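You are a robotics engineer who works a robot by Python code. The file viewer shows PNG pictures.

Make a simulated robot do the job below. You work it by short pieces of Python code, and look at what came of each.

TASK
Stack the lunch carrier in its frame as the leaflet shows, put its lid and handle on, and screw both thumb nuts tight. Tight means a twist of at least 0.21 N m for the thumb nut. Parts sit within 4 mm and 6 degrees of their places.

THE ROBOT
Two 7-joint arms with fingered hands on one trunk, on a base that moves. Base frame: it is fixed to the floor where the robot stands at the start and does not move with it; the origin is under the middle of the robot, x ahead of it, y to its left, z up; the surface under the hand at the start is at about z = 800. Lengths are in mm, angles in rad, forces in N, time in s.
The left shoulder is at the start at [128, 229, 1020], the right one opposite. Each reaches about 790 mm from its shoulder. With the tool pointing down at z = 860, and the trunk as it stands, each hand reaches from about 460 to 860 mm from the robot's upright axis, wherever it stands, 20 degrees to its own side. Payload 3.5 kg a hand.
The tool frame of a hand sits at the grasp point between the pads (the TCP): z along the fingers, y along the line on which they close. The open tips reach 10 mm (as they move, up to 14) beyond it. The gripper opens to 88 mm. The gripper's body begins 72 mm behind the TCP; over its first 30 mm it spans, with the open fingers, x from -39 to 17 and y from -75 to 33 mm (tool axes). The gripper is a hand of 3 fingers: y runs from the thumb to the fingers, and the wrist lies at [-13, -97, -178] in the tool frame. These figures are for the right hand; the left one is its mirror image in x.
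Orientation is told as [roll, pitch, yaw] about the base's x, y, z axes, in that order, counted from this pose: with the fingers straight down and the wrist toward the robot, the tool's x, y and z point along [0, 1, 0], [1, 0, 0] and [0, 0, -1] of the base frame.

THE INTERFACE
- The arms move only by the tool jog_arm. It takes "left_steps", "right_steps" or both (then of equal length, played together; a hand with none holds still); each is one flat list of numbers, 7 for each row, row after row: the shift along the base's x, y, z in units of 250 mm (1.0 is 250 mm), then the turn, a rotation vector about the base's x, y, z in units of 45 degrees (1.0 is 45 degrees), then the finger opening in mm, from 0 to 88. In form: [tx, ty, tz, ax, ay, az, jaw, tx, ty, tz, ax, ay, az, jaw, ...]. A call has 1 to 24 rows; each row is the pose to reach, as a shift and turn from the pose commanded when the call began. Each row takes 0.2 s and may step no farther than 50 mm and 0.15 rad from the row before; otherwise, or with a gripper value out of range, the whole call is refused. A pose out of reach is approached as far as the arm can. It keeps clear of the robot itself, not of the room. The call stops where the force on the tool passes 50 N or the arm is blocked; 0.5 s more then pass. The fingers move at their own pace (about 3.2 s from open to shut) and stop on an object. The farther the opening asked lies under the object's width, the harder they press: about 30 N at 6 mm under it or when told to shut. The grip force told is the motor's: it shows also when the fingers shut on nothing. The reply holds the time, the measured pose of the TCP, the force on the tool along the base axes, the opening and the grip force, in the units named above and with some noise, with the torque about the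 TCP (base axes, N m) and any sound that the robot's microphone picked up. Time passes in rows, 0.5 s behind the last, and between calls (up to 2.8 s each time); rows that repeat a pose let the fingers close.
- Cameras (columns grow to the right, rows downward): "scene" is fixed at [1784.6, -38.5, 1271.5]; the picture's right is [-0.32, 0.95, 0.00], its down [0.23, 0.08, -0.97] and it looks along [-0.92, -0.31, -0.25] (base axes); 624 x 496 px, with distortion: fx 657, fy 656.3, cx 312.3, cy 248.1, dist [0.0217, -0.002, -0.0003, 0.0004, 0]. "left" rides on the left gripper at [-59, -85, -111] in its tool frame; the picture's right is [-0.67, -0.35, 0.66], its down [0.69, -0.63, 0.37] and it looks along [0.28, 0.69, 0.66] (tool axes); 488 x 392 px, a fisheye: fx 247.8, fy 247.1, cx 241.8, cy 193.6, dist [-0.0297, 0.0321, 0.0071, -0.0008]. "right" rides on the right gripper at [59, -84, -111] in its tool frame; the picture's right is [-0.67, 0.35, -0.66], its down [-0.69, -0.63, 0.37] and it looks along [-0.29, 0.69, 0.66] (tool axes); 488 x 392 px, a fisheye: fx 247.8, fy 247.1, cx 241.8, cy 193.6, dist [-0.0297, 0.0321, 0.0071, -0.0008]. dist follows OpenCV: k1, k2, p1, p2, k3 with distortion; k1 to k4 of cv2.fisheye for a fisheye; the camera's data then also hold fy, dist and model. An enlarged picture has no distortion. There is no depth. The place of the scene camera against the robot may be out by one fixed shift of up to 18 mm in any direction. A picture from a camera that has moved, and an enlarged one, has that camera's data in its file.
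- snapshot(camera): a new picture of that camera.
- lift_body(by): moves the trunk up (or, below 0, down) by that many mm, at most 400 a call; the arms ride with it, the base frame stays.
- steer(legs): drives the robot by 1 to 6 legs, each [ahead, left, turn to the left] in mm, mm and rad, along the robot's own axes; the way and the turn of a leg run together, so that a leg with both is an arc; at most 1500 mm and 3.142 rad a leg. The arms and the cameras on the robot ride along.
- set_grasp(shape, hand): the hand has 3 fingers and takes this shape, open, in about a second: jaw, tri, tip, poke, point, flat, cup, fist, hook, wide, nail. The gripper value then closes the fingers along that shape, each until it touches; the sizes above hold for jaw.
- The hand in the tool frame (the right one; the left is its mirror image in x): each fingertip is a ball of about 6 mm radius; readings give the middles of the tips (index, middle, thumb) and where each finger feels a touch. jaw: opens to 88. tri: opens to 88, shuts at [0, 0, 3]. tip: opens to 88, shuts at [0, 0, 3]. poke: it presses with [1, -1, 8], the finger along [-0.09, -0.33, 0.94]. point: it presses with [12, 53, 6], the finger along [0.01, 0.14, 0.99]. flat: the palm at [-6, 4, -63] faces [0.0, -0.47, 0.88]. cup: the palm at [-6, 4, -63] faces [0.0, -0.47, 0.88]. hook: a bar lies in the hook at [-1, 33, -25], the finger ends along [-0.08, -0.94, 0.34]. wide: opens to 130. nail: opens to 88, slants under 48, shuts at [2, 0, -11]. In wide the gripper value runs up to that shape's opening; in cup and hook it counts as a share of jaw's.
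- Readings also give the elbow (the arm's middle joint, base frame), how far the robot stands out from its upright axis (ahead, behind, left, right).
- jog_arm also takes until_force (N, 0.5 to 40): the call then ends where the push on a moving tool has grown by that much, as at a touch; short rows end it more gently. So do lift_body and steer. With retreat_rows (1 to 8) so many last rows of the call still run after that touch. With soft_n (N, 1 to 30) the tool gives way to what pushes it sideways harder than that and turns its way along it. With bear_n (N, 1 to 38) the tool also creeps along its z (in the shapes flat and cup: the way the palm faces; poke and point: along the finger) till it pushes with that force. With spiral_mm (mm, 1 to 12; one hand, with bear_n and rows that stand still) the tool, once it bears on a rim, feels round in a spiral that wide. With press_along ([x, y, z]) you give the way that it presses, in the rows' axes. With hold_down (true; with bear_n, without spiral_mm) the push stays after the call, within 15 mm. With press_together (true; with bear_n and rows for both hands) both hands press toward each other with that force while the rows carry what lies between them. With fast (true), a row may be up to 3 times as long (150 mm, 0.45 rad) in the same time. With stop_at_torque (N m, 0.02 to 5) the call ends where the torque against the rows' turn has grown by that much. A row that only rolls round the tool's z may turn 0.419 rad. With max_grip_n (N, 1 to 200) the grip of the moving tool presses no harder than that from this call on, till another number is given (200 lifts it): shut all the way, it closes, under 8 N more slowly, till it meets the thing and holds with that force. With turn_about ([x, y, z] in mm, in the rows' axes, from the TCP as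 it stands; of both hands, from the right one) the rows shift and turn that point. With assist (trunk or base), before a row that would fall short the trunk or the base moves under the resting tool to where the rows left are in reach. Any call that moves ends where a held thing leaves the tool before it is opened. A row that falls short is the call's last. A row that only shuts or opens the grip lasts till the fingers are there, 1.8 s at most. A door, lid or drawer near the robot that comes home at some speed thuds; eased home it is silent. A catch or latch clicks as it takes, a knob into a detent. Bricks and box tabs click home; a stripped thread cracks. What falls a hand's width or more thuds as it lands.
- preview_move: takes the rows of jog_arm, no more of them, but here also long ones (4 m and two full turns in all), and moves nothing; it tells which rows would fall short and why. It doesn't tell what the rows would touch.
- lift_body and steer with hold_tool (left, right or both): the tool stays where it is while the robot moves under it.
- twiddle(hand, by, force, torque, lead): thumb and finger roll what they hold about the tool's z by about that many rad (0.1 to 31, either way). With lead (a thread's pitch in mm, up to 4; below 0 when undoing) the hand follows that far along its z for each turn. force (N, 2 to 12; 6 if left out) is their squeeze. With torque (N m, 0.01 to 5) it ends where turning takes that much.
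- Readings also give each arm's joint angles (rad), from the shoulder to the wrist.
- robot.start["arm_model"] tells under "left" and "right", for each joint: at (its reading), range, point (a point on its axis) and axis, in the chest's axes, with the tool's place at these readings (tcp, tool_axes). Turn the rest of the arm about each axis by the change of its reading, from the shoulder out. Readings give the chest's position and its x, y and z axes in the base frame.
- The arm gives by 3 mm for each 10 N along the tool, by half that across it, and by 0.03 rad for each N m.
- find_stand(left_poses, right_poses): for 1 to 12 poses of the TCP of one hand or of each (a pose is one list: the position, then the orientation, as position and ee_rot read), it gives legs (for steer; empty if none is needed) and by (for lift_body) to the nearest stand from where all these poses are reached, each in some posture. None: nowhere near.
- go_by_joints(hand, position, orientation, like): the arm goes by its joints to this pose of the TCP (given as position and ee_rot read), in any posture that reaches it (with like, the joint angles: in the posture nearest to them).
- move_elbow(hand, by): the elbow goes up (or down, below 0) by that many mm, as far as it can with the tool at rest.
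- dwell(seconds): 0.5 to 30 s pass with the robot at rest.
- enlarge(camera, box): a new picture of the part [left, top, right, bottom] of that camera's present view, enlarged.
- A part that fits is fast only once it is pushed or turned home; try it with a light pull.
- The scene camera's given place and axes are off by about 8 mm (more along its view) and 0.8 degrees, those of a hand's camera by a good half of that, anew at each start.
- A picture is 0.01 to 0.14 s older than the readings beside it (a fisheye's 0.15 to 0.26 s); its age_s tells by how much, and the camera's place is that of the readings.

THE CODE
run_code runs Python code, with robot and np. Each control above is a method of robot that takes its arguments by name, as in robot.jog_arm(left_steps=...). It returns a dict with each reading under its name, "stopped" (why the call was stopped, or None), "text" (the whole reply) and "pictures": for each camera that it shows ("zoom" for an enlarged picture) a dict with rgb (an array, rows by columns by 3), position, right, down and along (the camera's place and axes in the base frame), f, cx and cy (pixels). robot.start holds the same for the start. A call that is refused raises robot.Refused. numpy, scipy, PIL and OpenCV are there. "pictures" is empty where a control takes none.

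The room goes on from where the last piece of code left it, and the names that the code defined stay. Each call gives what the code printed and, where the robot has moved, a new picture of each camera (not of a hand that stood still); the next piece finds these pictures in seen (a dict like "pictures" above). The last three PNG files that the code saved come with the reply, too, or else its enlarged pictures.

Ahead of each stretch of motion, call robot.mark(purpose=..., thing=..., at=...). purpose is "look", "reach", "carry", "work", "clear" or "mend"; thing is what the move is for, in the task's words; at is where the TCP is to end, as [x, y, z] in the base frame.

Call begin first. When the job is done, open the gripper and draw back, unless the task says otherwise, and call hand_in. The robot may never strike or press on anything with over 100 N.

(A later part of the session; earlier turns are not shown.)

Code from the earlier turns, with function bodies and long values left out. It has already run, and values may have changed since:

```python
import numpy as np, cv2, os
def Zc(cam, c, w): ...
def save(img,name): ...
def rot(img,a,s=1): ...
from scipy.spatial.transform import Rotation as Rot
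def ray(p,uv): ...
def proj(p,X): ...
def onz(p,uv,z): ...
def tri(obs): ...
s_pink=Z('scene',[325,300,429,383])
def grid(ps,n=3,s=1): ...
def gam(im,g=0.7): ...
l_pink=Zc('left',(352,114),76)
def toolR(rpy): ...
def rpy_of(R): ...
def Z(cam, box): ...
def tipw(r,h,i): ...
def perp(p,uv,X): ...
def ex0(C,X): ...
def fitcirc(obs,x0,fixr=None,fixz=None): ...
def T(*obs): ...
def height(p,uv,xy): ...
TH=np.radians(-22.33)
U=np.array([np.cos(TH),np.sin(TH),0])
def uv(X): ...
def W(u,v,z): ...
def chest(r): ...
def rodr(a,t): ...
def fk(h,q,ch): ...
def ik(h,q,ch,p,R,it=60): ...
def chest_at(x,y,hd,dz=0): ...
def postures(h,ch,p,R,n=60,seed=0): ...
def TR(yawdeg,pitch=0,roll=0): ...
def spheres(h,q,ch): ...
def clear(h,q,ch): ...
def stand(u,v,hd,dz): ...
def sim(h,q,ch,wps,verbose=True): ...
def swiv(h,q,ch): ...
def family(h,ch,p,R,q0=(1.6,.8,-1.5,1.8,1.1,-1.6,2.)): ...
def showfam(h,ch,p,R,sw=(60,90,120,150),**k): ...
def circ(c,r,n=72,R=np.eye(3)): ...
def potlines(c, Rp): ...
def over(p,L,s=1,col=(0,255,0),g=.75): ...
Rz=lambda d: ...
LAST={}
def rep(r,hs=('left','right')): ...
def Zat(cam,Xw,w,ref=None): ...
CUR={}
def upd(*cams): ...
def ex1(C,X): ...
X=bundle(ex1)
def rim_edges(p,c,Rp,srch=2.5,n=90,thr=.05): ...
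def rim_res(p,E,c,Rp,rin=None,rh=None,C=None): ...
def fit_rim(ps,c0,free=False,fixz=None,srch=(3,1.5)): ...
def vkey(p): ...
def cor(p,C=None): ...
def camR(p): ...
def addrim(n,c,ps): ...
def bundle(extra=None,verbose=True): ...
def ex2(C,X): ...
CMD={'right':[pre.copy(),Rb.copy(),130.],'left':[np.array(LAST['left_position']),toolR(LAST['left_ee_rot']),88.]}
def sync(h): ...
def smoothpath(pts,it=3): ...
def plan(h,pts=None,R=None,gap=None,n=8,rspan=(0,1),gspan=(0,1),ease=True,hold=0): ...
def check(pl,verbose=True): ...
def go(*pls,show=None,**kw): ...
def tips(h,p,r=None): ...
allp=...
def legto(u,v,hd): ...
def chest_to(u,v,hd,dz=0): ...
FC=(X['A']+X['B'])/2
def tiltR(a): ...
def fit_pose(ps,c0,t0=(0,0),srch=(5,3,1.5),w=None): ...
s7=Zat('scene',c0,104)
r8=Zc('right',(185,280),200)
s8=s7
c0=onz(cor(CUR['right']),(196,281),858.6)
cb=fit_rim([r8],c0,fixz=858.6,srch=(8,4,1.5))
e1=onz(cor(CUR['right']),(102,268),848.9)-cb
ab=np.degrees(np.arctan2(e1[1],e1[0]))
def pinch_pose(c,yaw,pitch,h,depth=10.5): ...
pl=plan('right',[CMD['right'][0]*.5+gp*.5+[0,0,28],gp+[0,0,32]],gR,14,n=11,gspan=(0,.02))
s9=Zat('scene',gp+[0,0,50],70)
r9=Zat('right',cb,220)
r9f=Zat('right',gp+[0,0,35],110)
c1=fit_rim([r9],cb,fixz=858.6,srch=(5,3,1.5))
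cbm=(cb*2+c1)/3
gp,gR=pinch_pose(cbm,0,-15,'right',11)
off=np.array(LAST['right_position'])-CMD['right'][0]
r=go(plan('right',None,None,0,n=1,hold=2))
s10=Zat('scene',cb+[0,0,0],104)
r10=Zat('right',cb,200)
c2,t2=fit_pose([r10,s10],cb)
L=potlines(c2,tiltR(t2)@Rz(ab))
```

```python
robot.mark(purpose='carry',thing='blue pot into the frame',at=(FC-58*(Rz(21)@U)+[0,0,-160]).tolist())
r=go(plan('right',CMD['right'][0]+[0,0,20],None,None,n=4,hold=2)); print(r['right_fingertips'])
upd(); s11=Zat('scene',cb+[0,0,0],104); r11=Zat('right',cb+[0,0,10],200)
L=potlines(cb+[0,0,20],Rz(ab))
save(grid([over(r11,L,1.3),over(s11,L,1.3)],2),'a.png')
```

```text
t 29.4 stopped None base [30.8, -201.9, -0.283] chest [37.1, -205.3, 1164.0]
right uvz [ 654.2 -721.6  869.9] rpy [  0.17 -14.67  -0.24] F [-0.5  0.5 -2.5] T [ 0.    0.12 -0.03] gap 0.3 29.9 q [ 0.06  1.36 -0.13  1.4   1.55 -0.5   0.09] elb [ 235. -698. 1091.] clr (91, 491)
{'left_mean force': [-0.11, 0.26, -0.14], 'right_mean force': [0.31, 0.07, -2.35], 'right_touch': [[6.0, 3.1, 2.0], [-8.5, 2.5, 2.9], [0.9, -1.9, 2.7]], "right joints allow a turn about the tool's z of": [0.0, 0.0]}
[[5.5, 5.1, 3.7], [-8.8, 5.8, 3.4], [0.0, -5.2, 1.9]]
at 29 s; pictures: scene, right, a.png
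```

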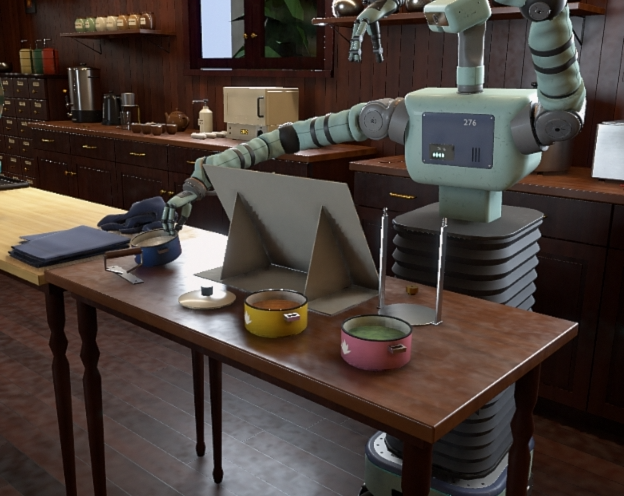

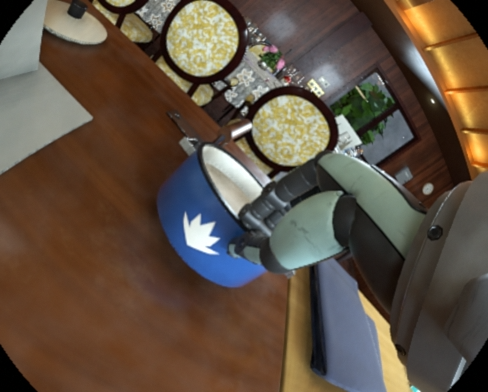

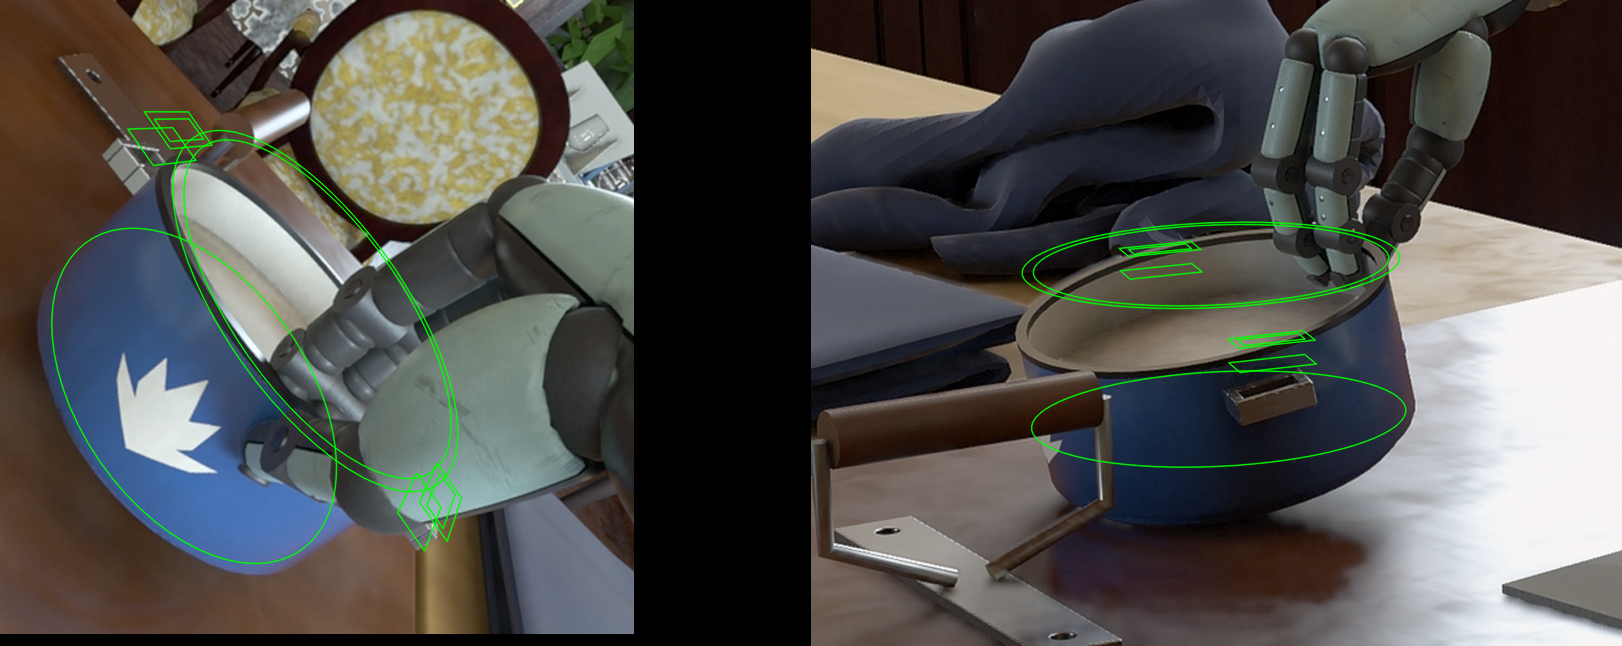

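```python
pl=plan('right',CMD['right'][0]+[0,0,15],TR(0,-28),None,n=5,hold=2); check(pl)
r=go(pl); print(r['right_fingertips'])
upd(); s11=Zat('scene',cb+[0,0,15],104); r11=Zat('right',cb+[0,0,20],200)
L=potlines(cb+[0,0,35],Rz(ab))
save(grid([over(r11,L,1.3),over(s11,L,1.3)],2),'a.png')
```

```text
right step 3.6 0.055 clear [ 92 491] err 0.000 [-0.08  1.28 -0.01  1.45  1.52 -0.24 -0.1 ] | every row is in reach
t 31.8 stopped None base [30.8, -201.9, -0.283] chest [37.4, -205.9, 1163.9]
right uvz [ 654.2 -721.9  885.7] rpy [  0.17 -28.02  -0.24] F [-0.6 -0.  -3.1] T [-0.03  0.19  0.01] gap 0.3 30.2 q [-0.09  1.29  0.    1.47  1.48 -0.23 -0.05] elb [ 205. -696. 1075.] clr (97, 493)
{'left_mean force': [-0.08, -0.24, -0.01], 'right_mean force': [0.06, -0.04, -3.62], 'right_touch': [[6.5, 5.0, -0.4], [-8.0, 4.2, 2.9], [0.3, -2.1, 2.6]], "right joints allow a turn about the tool's z of": [0.0, 0.0]}
[[4.9, 6.1, 3.5], [-8.8, 5.8, 3.4], [0.0, -5.2, 1.9]]
at 32 s; pictures: scene, right, a.png
```

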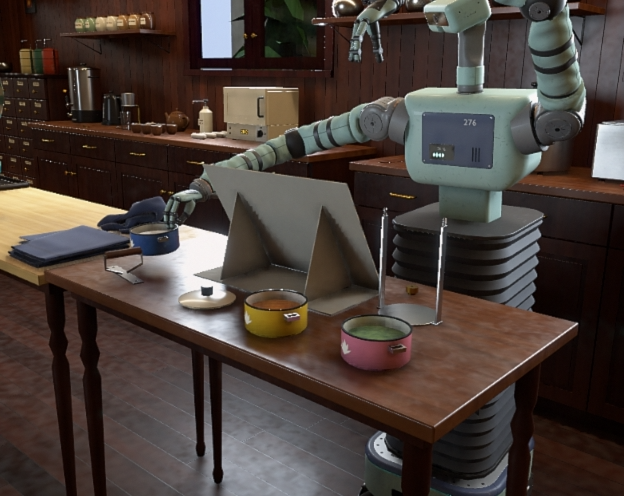

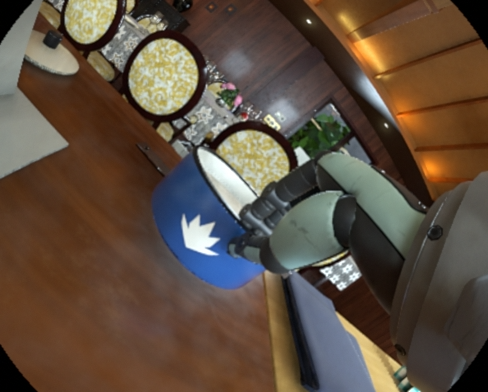

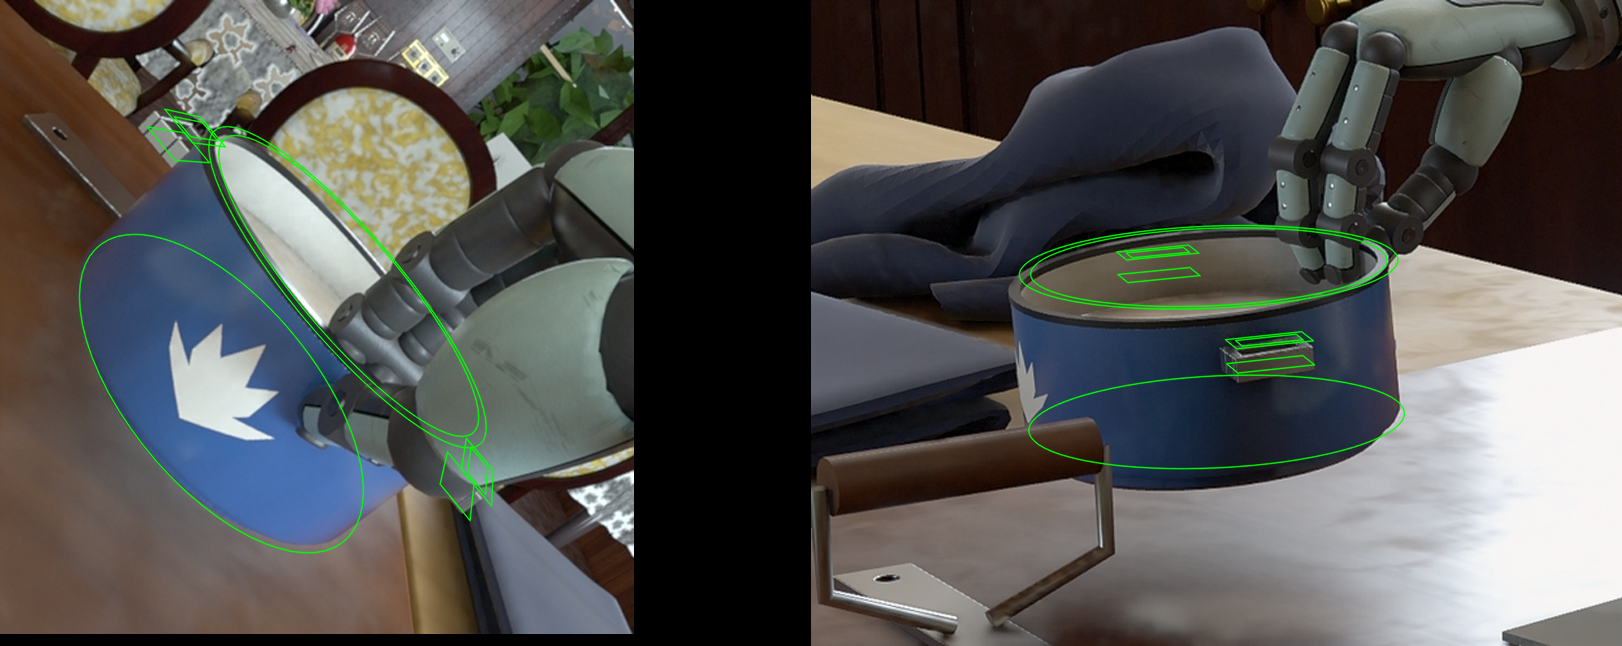

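```python
FCuv=uv(FC); print(FCuv)
pr1=plan('right',[W(660,-715,1150),W(665,-640,1155)],TR(3,-32),None,n=14,rspan=(0,.3))
pl1=plan('left',[W(590,100,1290),W(600,230,1110)],TR(-55),14,n=14)
check(pr1); check(pl1)
ch=chest(LAST)
q=sim('right',np.array(LAST['right_joint angles']),ch,[(W(660,-715,1150),TR(0,-32)),(W(665,-400,1155),TR(10,-32)),(W(590,-80,1145),TR(21,-32)),(W(539,-55,1075),TR(21,-32)),(W(539,-55,1030),TR(21,-32)),(W(539,-55,855),TR(21,-32))])
print(uv(fk('right',q,ch)[2]))
showfam('left',ch,W(600,230,1110),TR(-55))
ch2=chest_to(105,0,-30)
showfam('left',ch2,W(797,-133,848),TR(-60,-32)); showfam('left',ch2,W(780,-110,1100),TR(-60,-32))
ch3=chest_to(95,-6,0)
showfam('left',ch3,W(549,3,1075),TR(-40,-32));showfam('left',ch3,W(549,3,908),TR(-40,-32)); showfam('left',ch3,W(770,81,848),TR(-45,-32))
```

```text
[ 593.605  -34.33  1013.883]
right step 29.0 0.027 clear [ 98 493] err 0.000 [-0.55  1.72  0.79  1.75  1.53 -0.58  0.56] | every row is in reach
left step 44.4 0.098 clear [234 170] err 0.000 [ 1.48  1.45 -1.11  1.36  2.64 -1.54 -0.38] | every row is in reach
right [ 660. -715. 1150.] q [-0.39  1.63  0.68  1.57  1.76 -0.65  0.23] elb [ 203. -709. 1193.] clear [104 494] err 0.000
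right [ 665. -400. 1155.] q [-0.48  2.24  0.68  2.1   0.89 -0.72  1.79] elb [ 289. -630. 1330.] clear [ 83 318] err 0.000
right [ 590.  -80. 1145.] q [-1.12  2.54  1.56  2.28  0.88 -1.12  2.02] elb [ 381. -568. 1299.] clear [ 85 167] err 0.622
right [ 539.  -55. 1075.] q [-1.12  2.54  1.42  2.43  0.73 -1.15  2.2 ] elb [ 382. -570. 1295.] clear [101 138] err 0.727
right [ 539.  -55. 1030.] q [-1.12  2.54  1.37  2.42  0.69 -1.09  2.21] elb [ 382. -570. 1294.] clear [ 89 123] err 0.540
right [539. -55. 855.] q [-1.12  2.54  1.09  2.4   0.4  -0.88  2.31] elb [ 383. -574. 1287.] clear [48 83] err 0.817
[[ 167.271 -342.707 1159.581]
 [ 157.678 -408.186 1172.395]
 [ 218.925 -462.821 1210.016]
 [ 383.23  -573.945 1287.071]
 [ 411.633 -497.691 1236.237]
 [ 410.63  -336.437 1127.747]
 [ 447.8   -306.399 1100.521]]
left [ 600.  230. 1110.] 21
   sw 62 [ 1.11  1.22 -0.38  1.34  2.42 -1.94 -0.06] m 0.44 (313, 170)
   sw 91 [ 1.49  1.46 -1.13  1.36  2.65 -1.53 -0.38] m 0.22 (313, 170)
   sw 106 [ 1.87  1.48 -1.7   1.36  2.82 -1.36 -0.57] m 0.04 (313, 170)
   sw 106 [ 1.87  1.48 -1.7   1.36  2.82 -1.36 -0.57] m 0.04 (313, 170)
left [ 797. -133.  848.] 54
   sw 58 [ 0.72  0.71 -0.53  1.2  -1.79  0.42  2.43] m 0.58 (123, 44)
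   sw 90 [ 0.96  0.92 -1.12  1.21 -0.53  0.06  1.79] m 1.17 (123, 57)
   sw 119 [ 1.29  0.96 -1.73  1.21  1.51  0.33 -0.  ] m 0.84 (123, 59)
   sw 152 [ 1.61  0.8  -2.41  1.2   1.74  0.73  0.05] m 0.16 (123, 50)
left [ 780. -110. 1100.] 27
   sw 119 [ 1.95  1.35 -1.99  1.65 -1.03  0.02  2.97] m 0.03 (118, 145)
   sw 119 [ 1.95  1.35 -1.99  1.65 -1.03  0.02  2.97] m 0.03 (118, 145)
   sw 120 [ 1.97  1.35 -2.01  1.65 -0.39  0.01  2.34] m 0.55 (117, 145)
   sw 140 [ 2.28  1.19 -2.52  1.63  1.57  0.3   0.46] m 0.05 (117, 145)
left [ 549.    3. 1075.] 34
   sw 61 [ 1.    0.76 -0.68  2.33  0.94 -1.4   1.21] m 0.18 (135, 92)
   sw 91 [ 1.43  1.05 -1.17  2.35  0.75 -1.11  1.61] m 0.17 (135, 92)
   sw 121 [ 2.06  1.07 -1.89  2.35  0.41 -0.91  2.19] m 0.16 (135, 92)
   sw 149 [ 2.5   0.82 -2.4   2.33  0.07 -0.91  2.87] m 0.13 (135, 92)
left [549.   3. 908.] 34
   sw 62 [ 0.71  0.74 -0.96  2.16  0.31 -0.94  1.16] m 0.36 (105, 38)
   sw 88 [ 1.12  0.9  -1.42  2.17  0.1  -0.97  1.75] m 0.35 (105, 38)
   sw 119 [ 1.63  0.83 -2.    2.16 -0.05 -1.12  2.41] m 0.35 (105, 38)
   sw 148 [ 1.99  0.57 -2.41  2.15 -0.03 -1.32  2.97] m 0.03 (105, 38)
left [770.  81. 848.] 46
   sw 58 [ 0.94  0.51 -0.73  0.99 -1.49  0.46  2.08] m 0.91 (269, 89)
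   sw 90 [ 1.16  0.65 -1.28  1.   -0.32  0.22  1.5 ] m 0.96 (269, 89)
   sw 118 [ 1.39  0.66 -1.81  1.    1.02  0.35  0.49] m 0.76 (269, 89)
   sw 151 [ 1.62  0.53 -2.37  0.99  1.53  0.67  0.3 ] m 0.19 (269, 89)
at 32 s; pictures: scene
```

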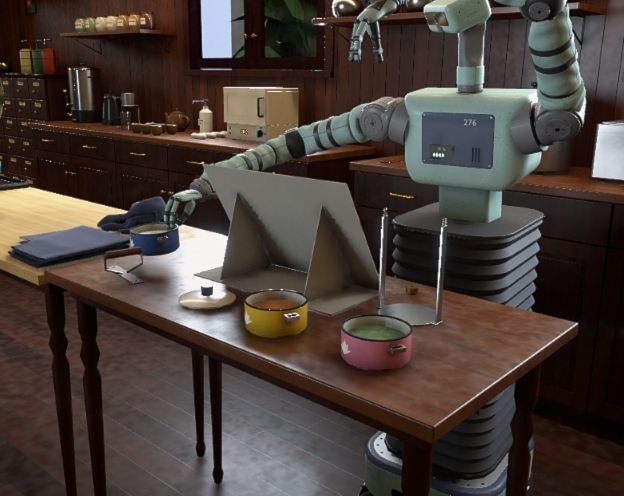

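```python
wps=[(W(660,-715,1150),TR(0,-32)),(W(665,-400,1155),TR(10,-32)),(W(590,-80,1145),TR(21,-32)),(W(539,-55,1075),TR(21,-32)),(W(539,-55,855),TR(21,-32))]
def prev(h,wps,gap=0):
    rows=[np.r_[(p-CMD[h][0])/250,Rot.from_matrix(R@CMD[h][1].T).as_rotvec()/(np.pi/4),gap] for p,R in wps]
    print(robot.preview_move(**{h+'_steps':np.ravel(rows).tolist()})['text'])
prev('right',wps)
print(swiv('right',LAST['right_joint angles'],ch))
F=family('right',ch,*fk('right',LAST['right_joint angles'],ch)[:2],q0=LAST['right_joint angles'])
for s in (50,65):
    o=min(F,key=lambda o:abs(o[0]-s)); print(o[0],o[1].round(2),uv(fk('right',o[1],ch)[2][3]))
    sim('right',o[1],ch,wps)
```

```text
every row is in reach
right fingertips at the last pose, as now bent (base frame): [[485.0, -251.0, 855.0], [485.0, -264.0, 854.0], [475.0, -256.0, 850.0]]
89.07865652856655
47.39805048370033 [ 0.04  0.83  0.47  1.48  1.38 -0.79 -0.21] [ 212.812 -637.588  964.206]
right [ 660. -715. 1150.] q [ 0.13  1.3   0.61  1.6   1.58 -1.14  0.3 ] elb [ 244. -697. 1095.] clear [104 489] err 0.000
right [ 665. -400. 1155.] q [ 0.79  1.31 -0.21  2.19  1.19 -1.43  1.29] elb [ 352. -659. 1129.] clear [ 83 318] err 0.000
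right [ 590.  -80. 1145.] q [ 1.44  0.48 -0.85  2.08  1.08 -2.12  1.9 ] elb [ 494. -409. 1127.] clear [ 85 114] err 0.000
right [ 539.  -55. 1075.] q [ 1.33  0.35 -1.02  2.15  0.96 -2.28  2.1 ] elb [ 482. -381. 1079.] clear [120 105] err 0.000
right [539. -55. 855.] q [ 1.14  0.35 -1.55  1.87  0.33 -1.82  2.27] elb [ 452. -402. 1012.] clear [71 47] err 0.000
61.55490411358443 [-0.03  0.98  0.32  1.47  1.42 -0.6  -0.16] [ 202.695 -663.681  997.736]
right [ 660. -715. 1150.] q [-0.03  1.43  0.59  1.59  1.64 -0.94  0.29] elb [ 222. -707. 1132.] clear [104 492] err 0.000
right [ 665. -400. 1155.] q [ 0.86  1.44 -0.35  2.2   1.16 -1.31  1.36] elb [ 340. -669. 1165.] clear [ 83 318] err 0.000
right [ 590.  -80. 1145.] q [ 1.49  0.53 -0.9   2.08  1.1  -2.08  1.95] elb [ 496. -417. 1146.] clear [ 85 114] err 0.000
right [ 539.  -55. 1075.] q [ 1.39  0.39 -1.07  2.16  1.   -2.26  2.17] elb [ 488. -385. 1099.] clear [125 105] err 0.000
right [539. -55. 855.] q [ 1.18  0.35 -1.59  1.87  0.36 -1.83  2.32] elb [ 458. -398. 1023.] clear [71 47] err 0.000
at 32 s; pictures: scene
```

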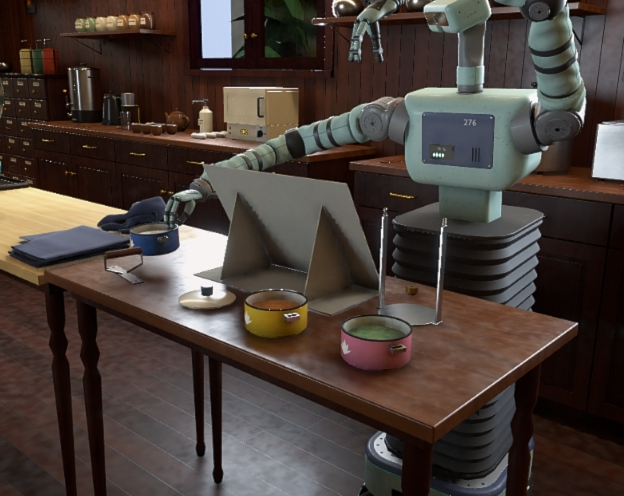

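```python
r=rep(robot.move_elbow(hand='right',by=-80),['right'])
pr1=plan('right',[W(660,-718,1130),W(663,-680,1155)],TR(2,-32),None,n=14,rspan=(0,.3))
pl1=plan('left',[W(590,100,1290),W(600,230,1110)],TR(-55),14,n=14)
r=go(pr1,pl1); print(r['right_fingertips'])
upd(); c0=np.array(LAST['right_position'])+58*U+[0,0,8]; s12=Zat('scene',c0,104); r12=Zat('right',c0,200)
L=potlines(c0,Rz(ab+2))
save(grid([over(r12,L,1.3),over(s12,L,1.3)],2),'a.png')
pr2=plan('right',[W(668,-400,1158),W(600,-100,1150),W(540,-56,1130),W(539,-55,1078)],TR(21,-32),None,n=24,rspan=(0,.85),hold=0); check(pr2)
```

```text
t 32.7 stopped None base [30.8, -201.9, -0.283] chest [36.7, -206.1, 1165.2]
right uvz [ 653.2 -720.9  885. ] rpy [  0.34 -27.96  -0.3 ] F [-0.5  1.  -3.7] T [0.01 0.22 0.  ] gap 0.3 30.0 q [-0.02  0.96  0.33  1.47  1.42 -0.62 -0.18] elb [ 201. -662.  999.] clr (97, 493)
{'right_touch': [[6.0, 4.4, -1.0], [-10.0, 2.0, 2.6], [0.1, -1.6, 2.9]]}
t 36.7 stopped None base [30.8, -201.9, -0.283] chest [37.9, -203.6, 1165.5]
right uvz [ 663.7 -680.6 1155.1] rpy [  0.17 -32.2    1.65] F [ 0.1  0.2 -3.9] T [-0.01  0.21  0.01] gap 0.3 30.7 q [-0.04  1.46  0.59  1.68  1.6  -0.93  0.39] elb [ 222. -704. 1139.] clr (136, 492)
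left uvz [ 599.1  232.7 1110.6] rpy [ -0.11   0.23 -54.96] F [ 0.7 -0.  -0.1] T [ 0.02 -0.    0.04] gap 12.6 0.0 q [ 1.48  1.47 -1.11  1.37  2.65 -1.54 -0.38] elb [ 267.  338. 1236.] clr (320, 175)
{'right_touch': [[5.7, 5.2, -0.5], [-10.4, 3.1, 2.3], [-0.2, -2.2, 2.9]], "left joints allow a turn about the tool's z of": [0.524, -2.967], "right joints allow a turn about the tool's z of": [2.443, -2.094]}
[[4.9, 6.1, 3.5], [-10.7, 5.7, 4.4], [0.0, -5.2, 1.9]]
right step 38.1 0.021 clear [ 86 114] err 0.000 [ 1.43  0.42 -1.09  2.16  1.02 -2.24  2.2 ] | every row is in reach
at 37 s; pictures: scene, right, left, a.png
```

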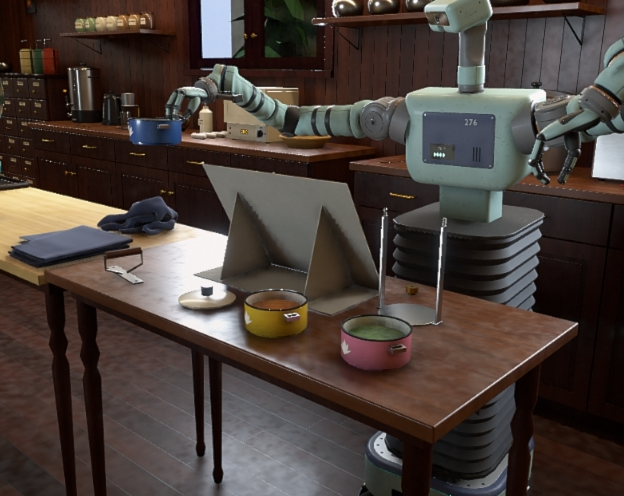

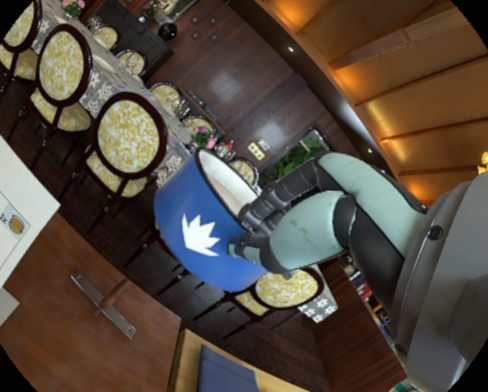

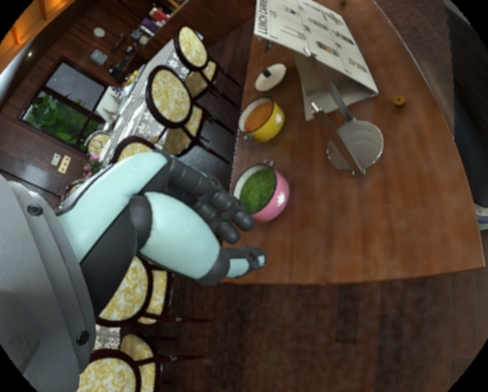

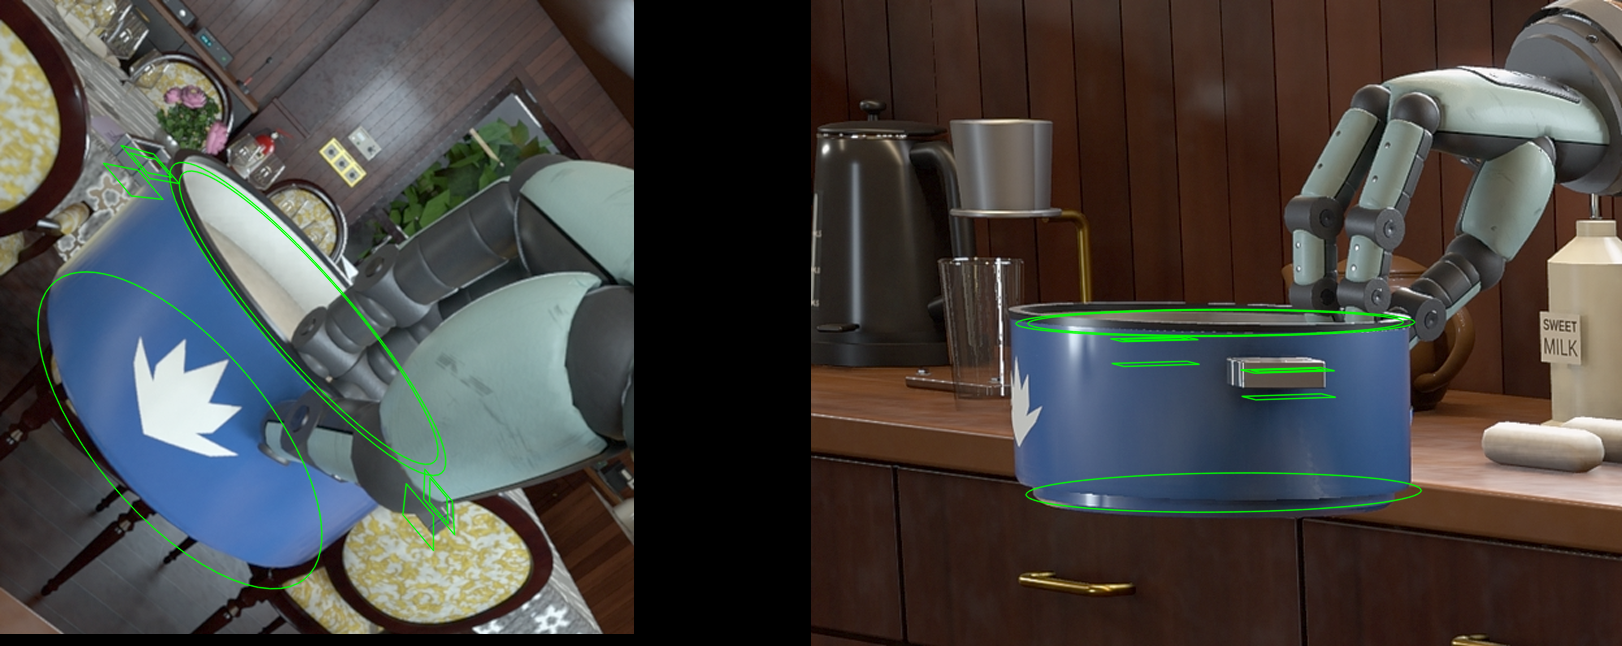

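```python
l2_A=Zat('left',X['A'],40); l2_B=Zat('left',X['B'],40); l2_base=Zat('left',W(580,-34,803),84); l2_nut=Zat('left',X['nut1'],40); l2_pink=Zat('left',X['pink'],84); l2_yel=Zat('left',X['yellow'],70); l2_lid=Zc('left',(270,78),50)
r=go(pr2,show=['right','left']); print(r['right_fingertips'])
upd(); c0=np.array(LAST['right_position'])+58*(Rz(21)@U)+[0,0,10]
s13=Zat('scene',c0-[0,0,35],104); l13=Z('left',[190,0,350,160]); r13=Z('right',[90,110,330,350])
mk=[circ(X[k],3,R=np.eye(3)) for k in ('A','B','nut1','tabB1','tabB2','tabA1','tabA2')]
save(grid([over(p,mk) for p in (l2_A,l2_B,l2_base,l2_nut,l2_lid)]),'a.png')
save(over(s13,mk,2),'b.png'); save(grid([over(l13,mk,1.5),over(r13,mk,1.5)],2),'c.png')
```

```text
t 42.7 stopped None base [30.8, -201.9, -0.283] chest [39.0, -201.3, 1164.1]
right uvz [ 540.   -56.8 1076.5] rpy [  0.29 -32.14  20.78] F [-0.   1.1 -3.7] T [-0.05  0.2   0.02] gap 0.3 29.8 q [ 1.41  0.4  -1.07  2.18  1.03 -2.28  2.2 ] elb [ 492. -389. 1105.] clr (127, 118)
left uvz [ 598.1  235.6 1109.7] rpy [ -0.11   0.11 -54.96] F [-0.2  0.3  0.4] T [-0.06 -0.01  0.  ] gap 12.6 0.0 q [ 1.48  1.47 -1.11  1.38  2.65 -1.54 -0.37] elb [ 270.  335. 1239.] clr (321, 175)
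{'right_touch': [[6.4, 4.1, 0.2], [-10.1, 2.3, 1.8], [0.3, -2.2, 4.3]], "right joints allow a turn about the tool's z of": [0.349, -5.76]}
[[4.7, 5.0, 2.7], [-9.6, 4.8, 2.8], [-0.3, -5.4, 2.0]]
at 43 s; pictures: scene, right, a.png, b.png, c.png
```

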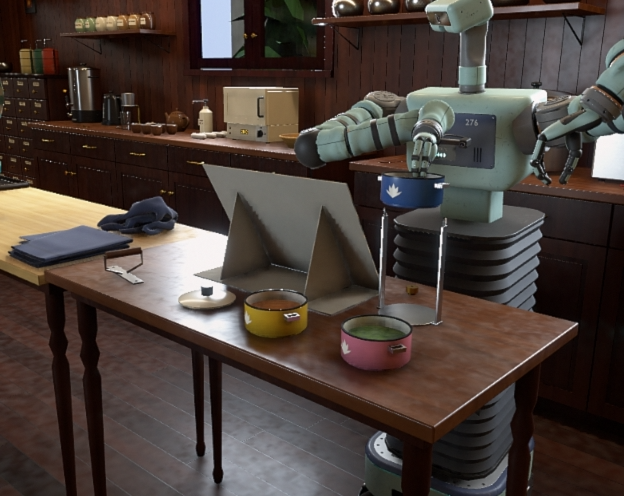

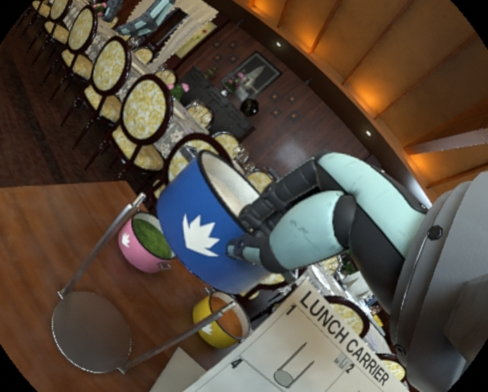

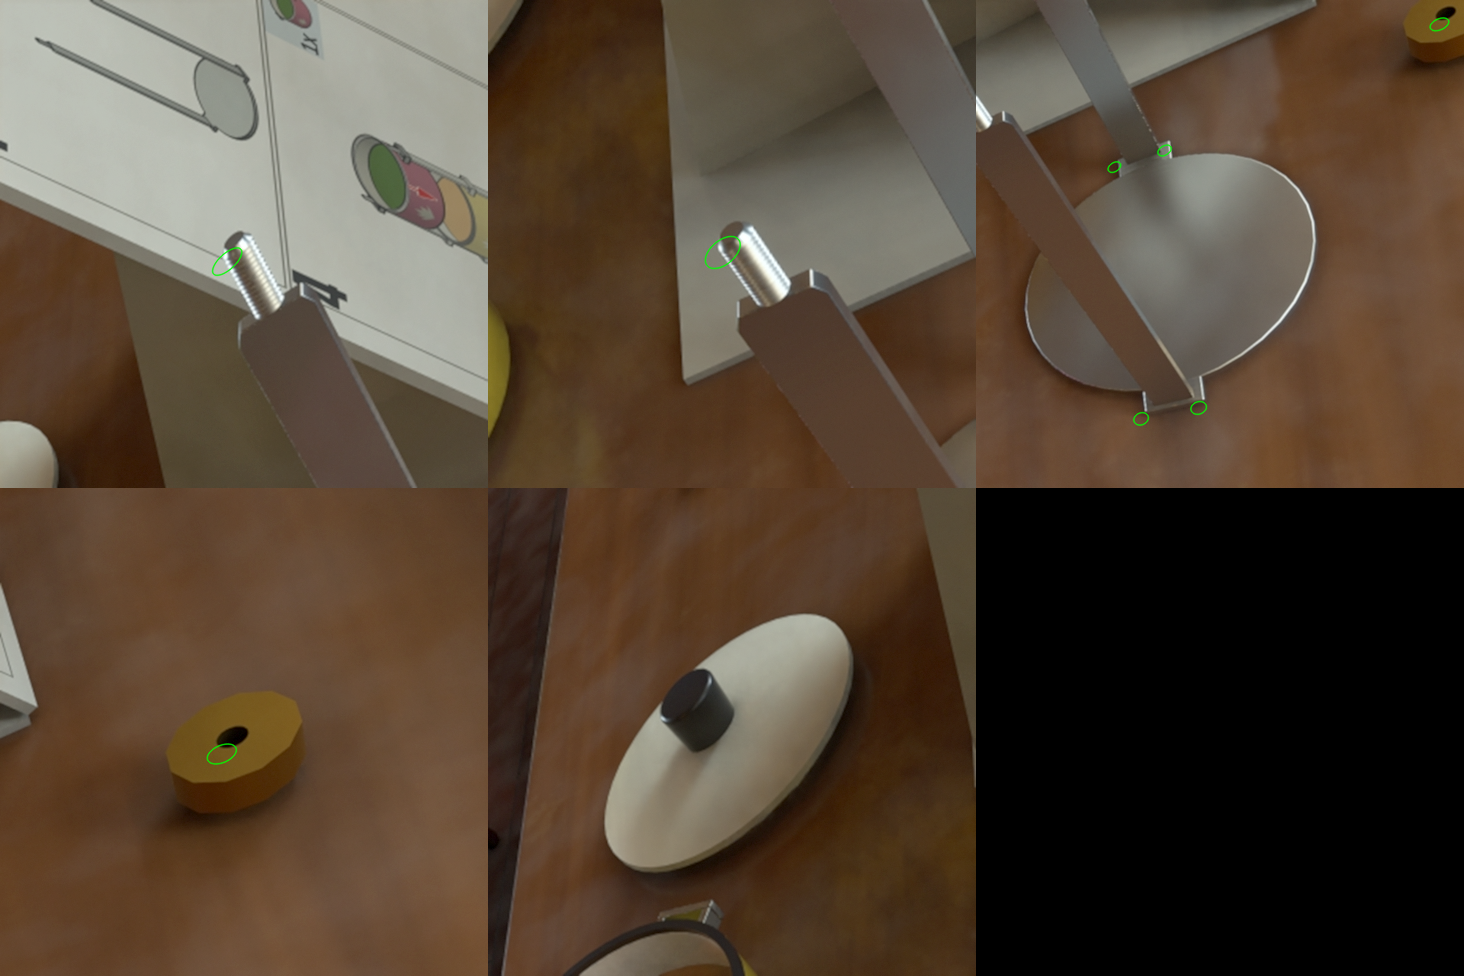

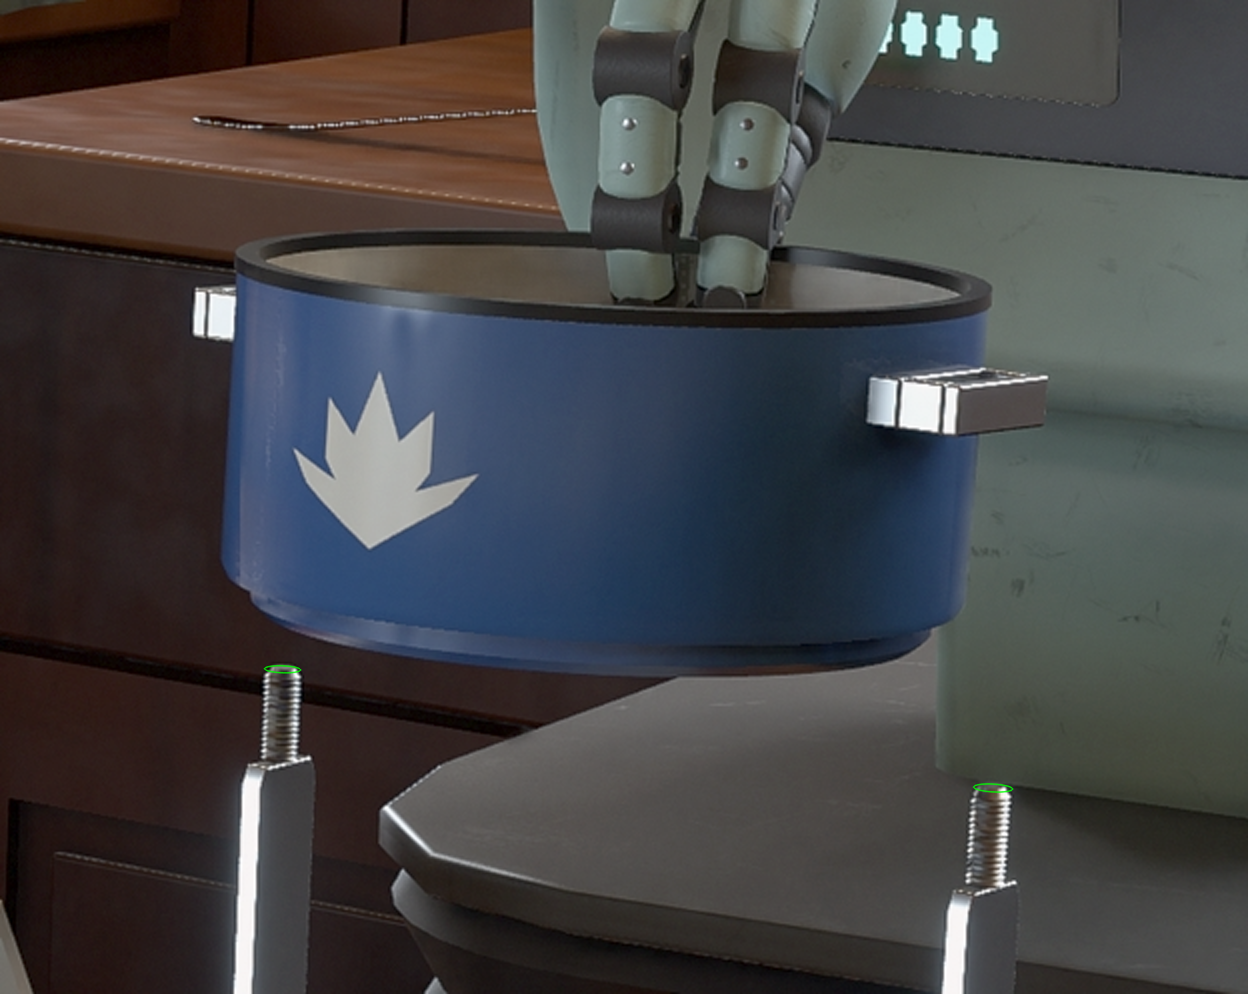

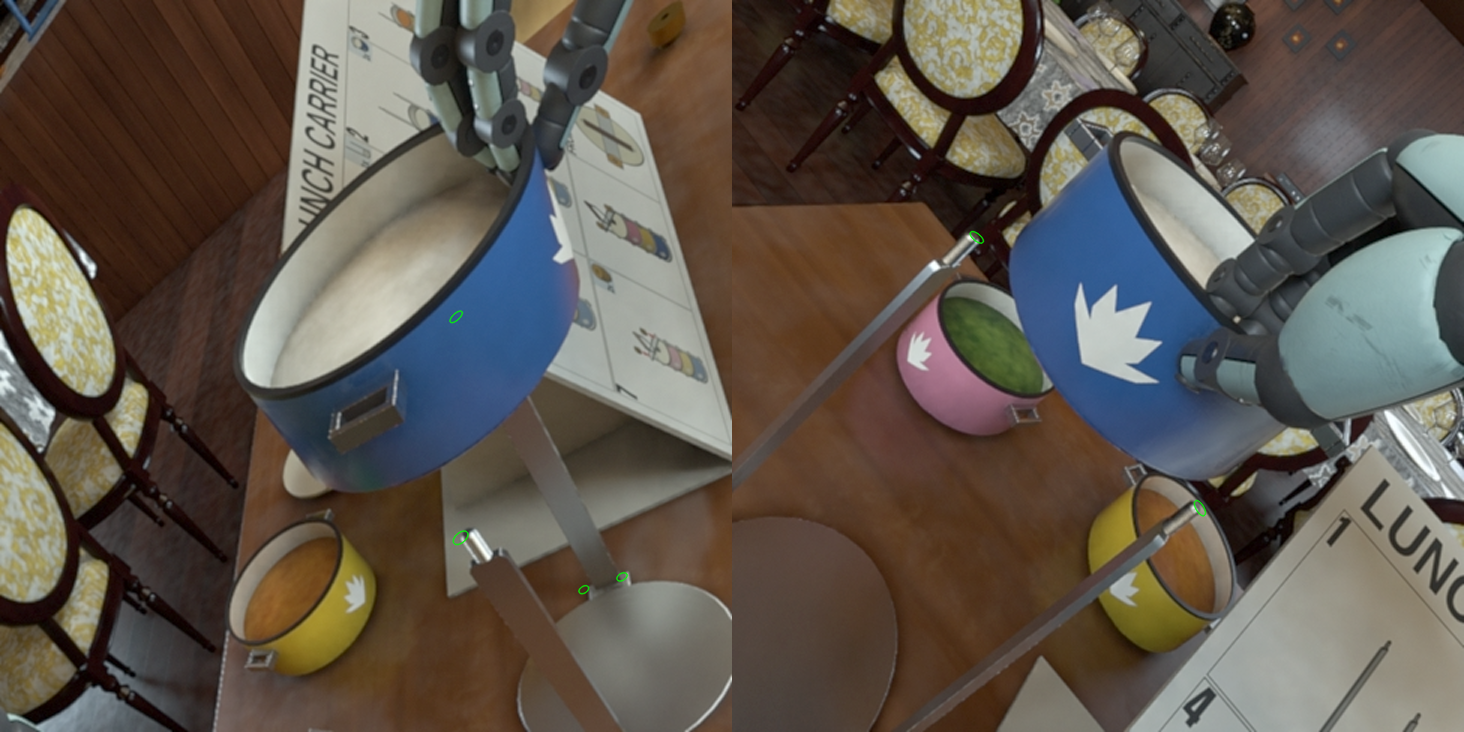

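```python
r13_B=Zat('right',X['B'],40); r13_A=Zat('right',X['A'],40); r13_base=Zat('right',W(594,-34,803),100); r13_TL=Zat('right',X['TL'],56); r13_em=Zc('right',(198,232),70); r13_pink=Zat('right',X['pink'],70); r13_yel=Zat('right',X['yellow'],70)
l13_B=Zat('left',X['B'],40); l13_base=Zat('left',W(560,-50,803),90); l13_ear=Zat('left',W(594,34,1075),40); l13_pink=Zat('left',X['pink'],84); l13_yel=Zat('left',X['yellow'],70)
save(gam(grid([r13_B,r13_A,r13_base,r13_TL,r13_em])),'a.png'); save(gam(grid([l13_B,l13_base,l13_ear])),'b.png')
def oncyl(p,q,c,Rp,rad=60.3):
    pc=cor(p); d=ray(pc,q)@Rp; o=(pc['position']-c)@Rp; a=d[:2]@d[:2]; b=o[:2]@d[:2]; t=(-b-np.sqrt(b*b-a*(o[:2]@o[:2]-rad**2)))/a; return o+t*d
for p,qs in [(l_pink,[(209,359),(201,393),(153,379),(234,363)]),(s_pink,[(120,232),(117,325),(157,303)])]:
    print([oncyl(p,q,X['pink'],Rz(42.7)).round(1).tolist() for q in qs])
```

```text
[[-10.8, 59.3, -17.9], [-0.4, 60.3, -41.4], [17.2, 57.8, -27.4], [-18.5, 57.4, -26.8]]
[[0.8, -60.3, -11.3], [0.5, -60.3, -39.5], [18.6, -57.4, -26.0]]
at 43 s; pictures: a.png, b.png
```

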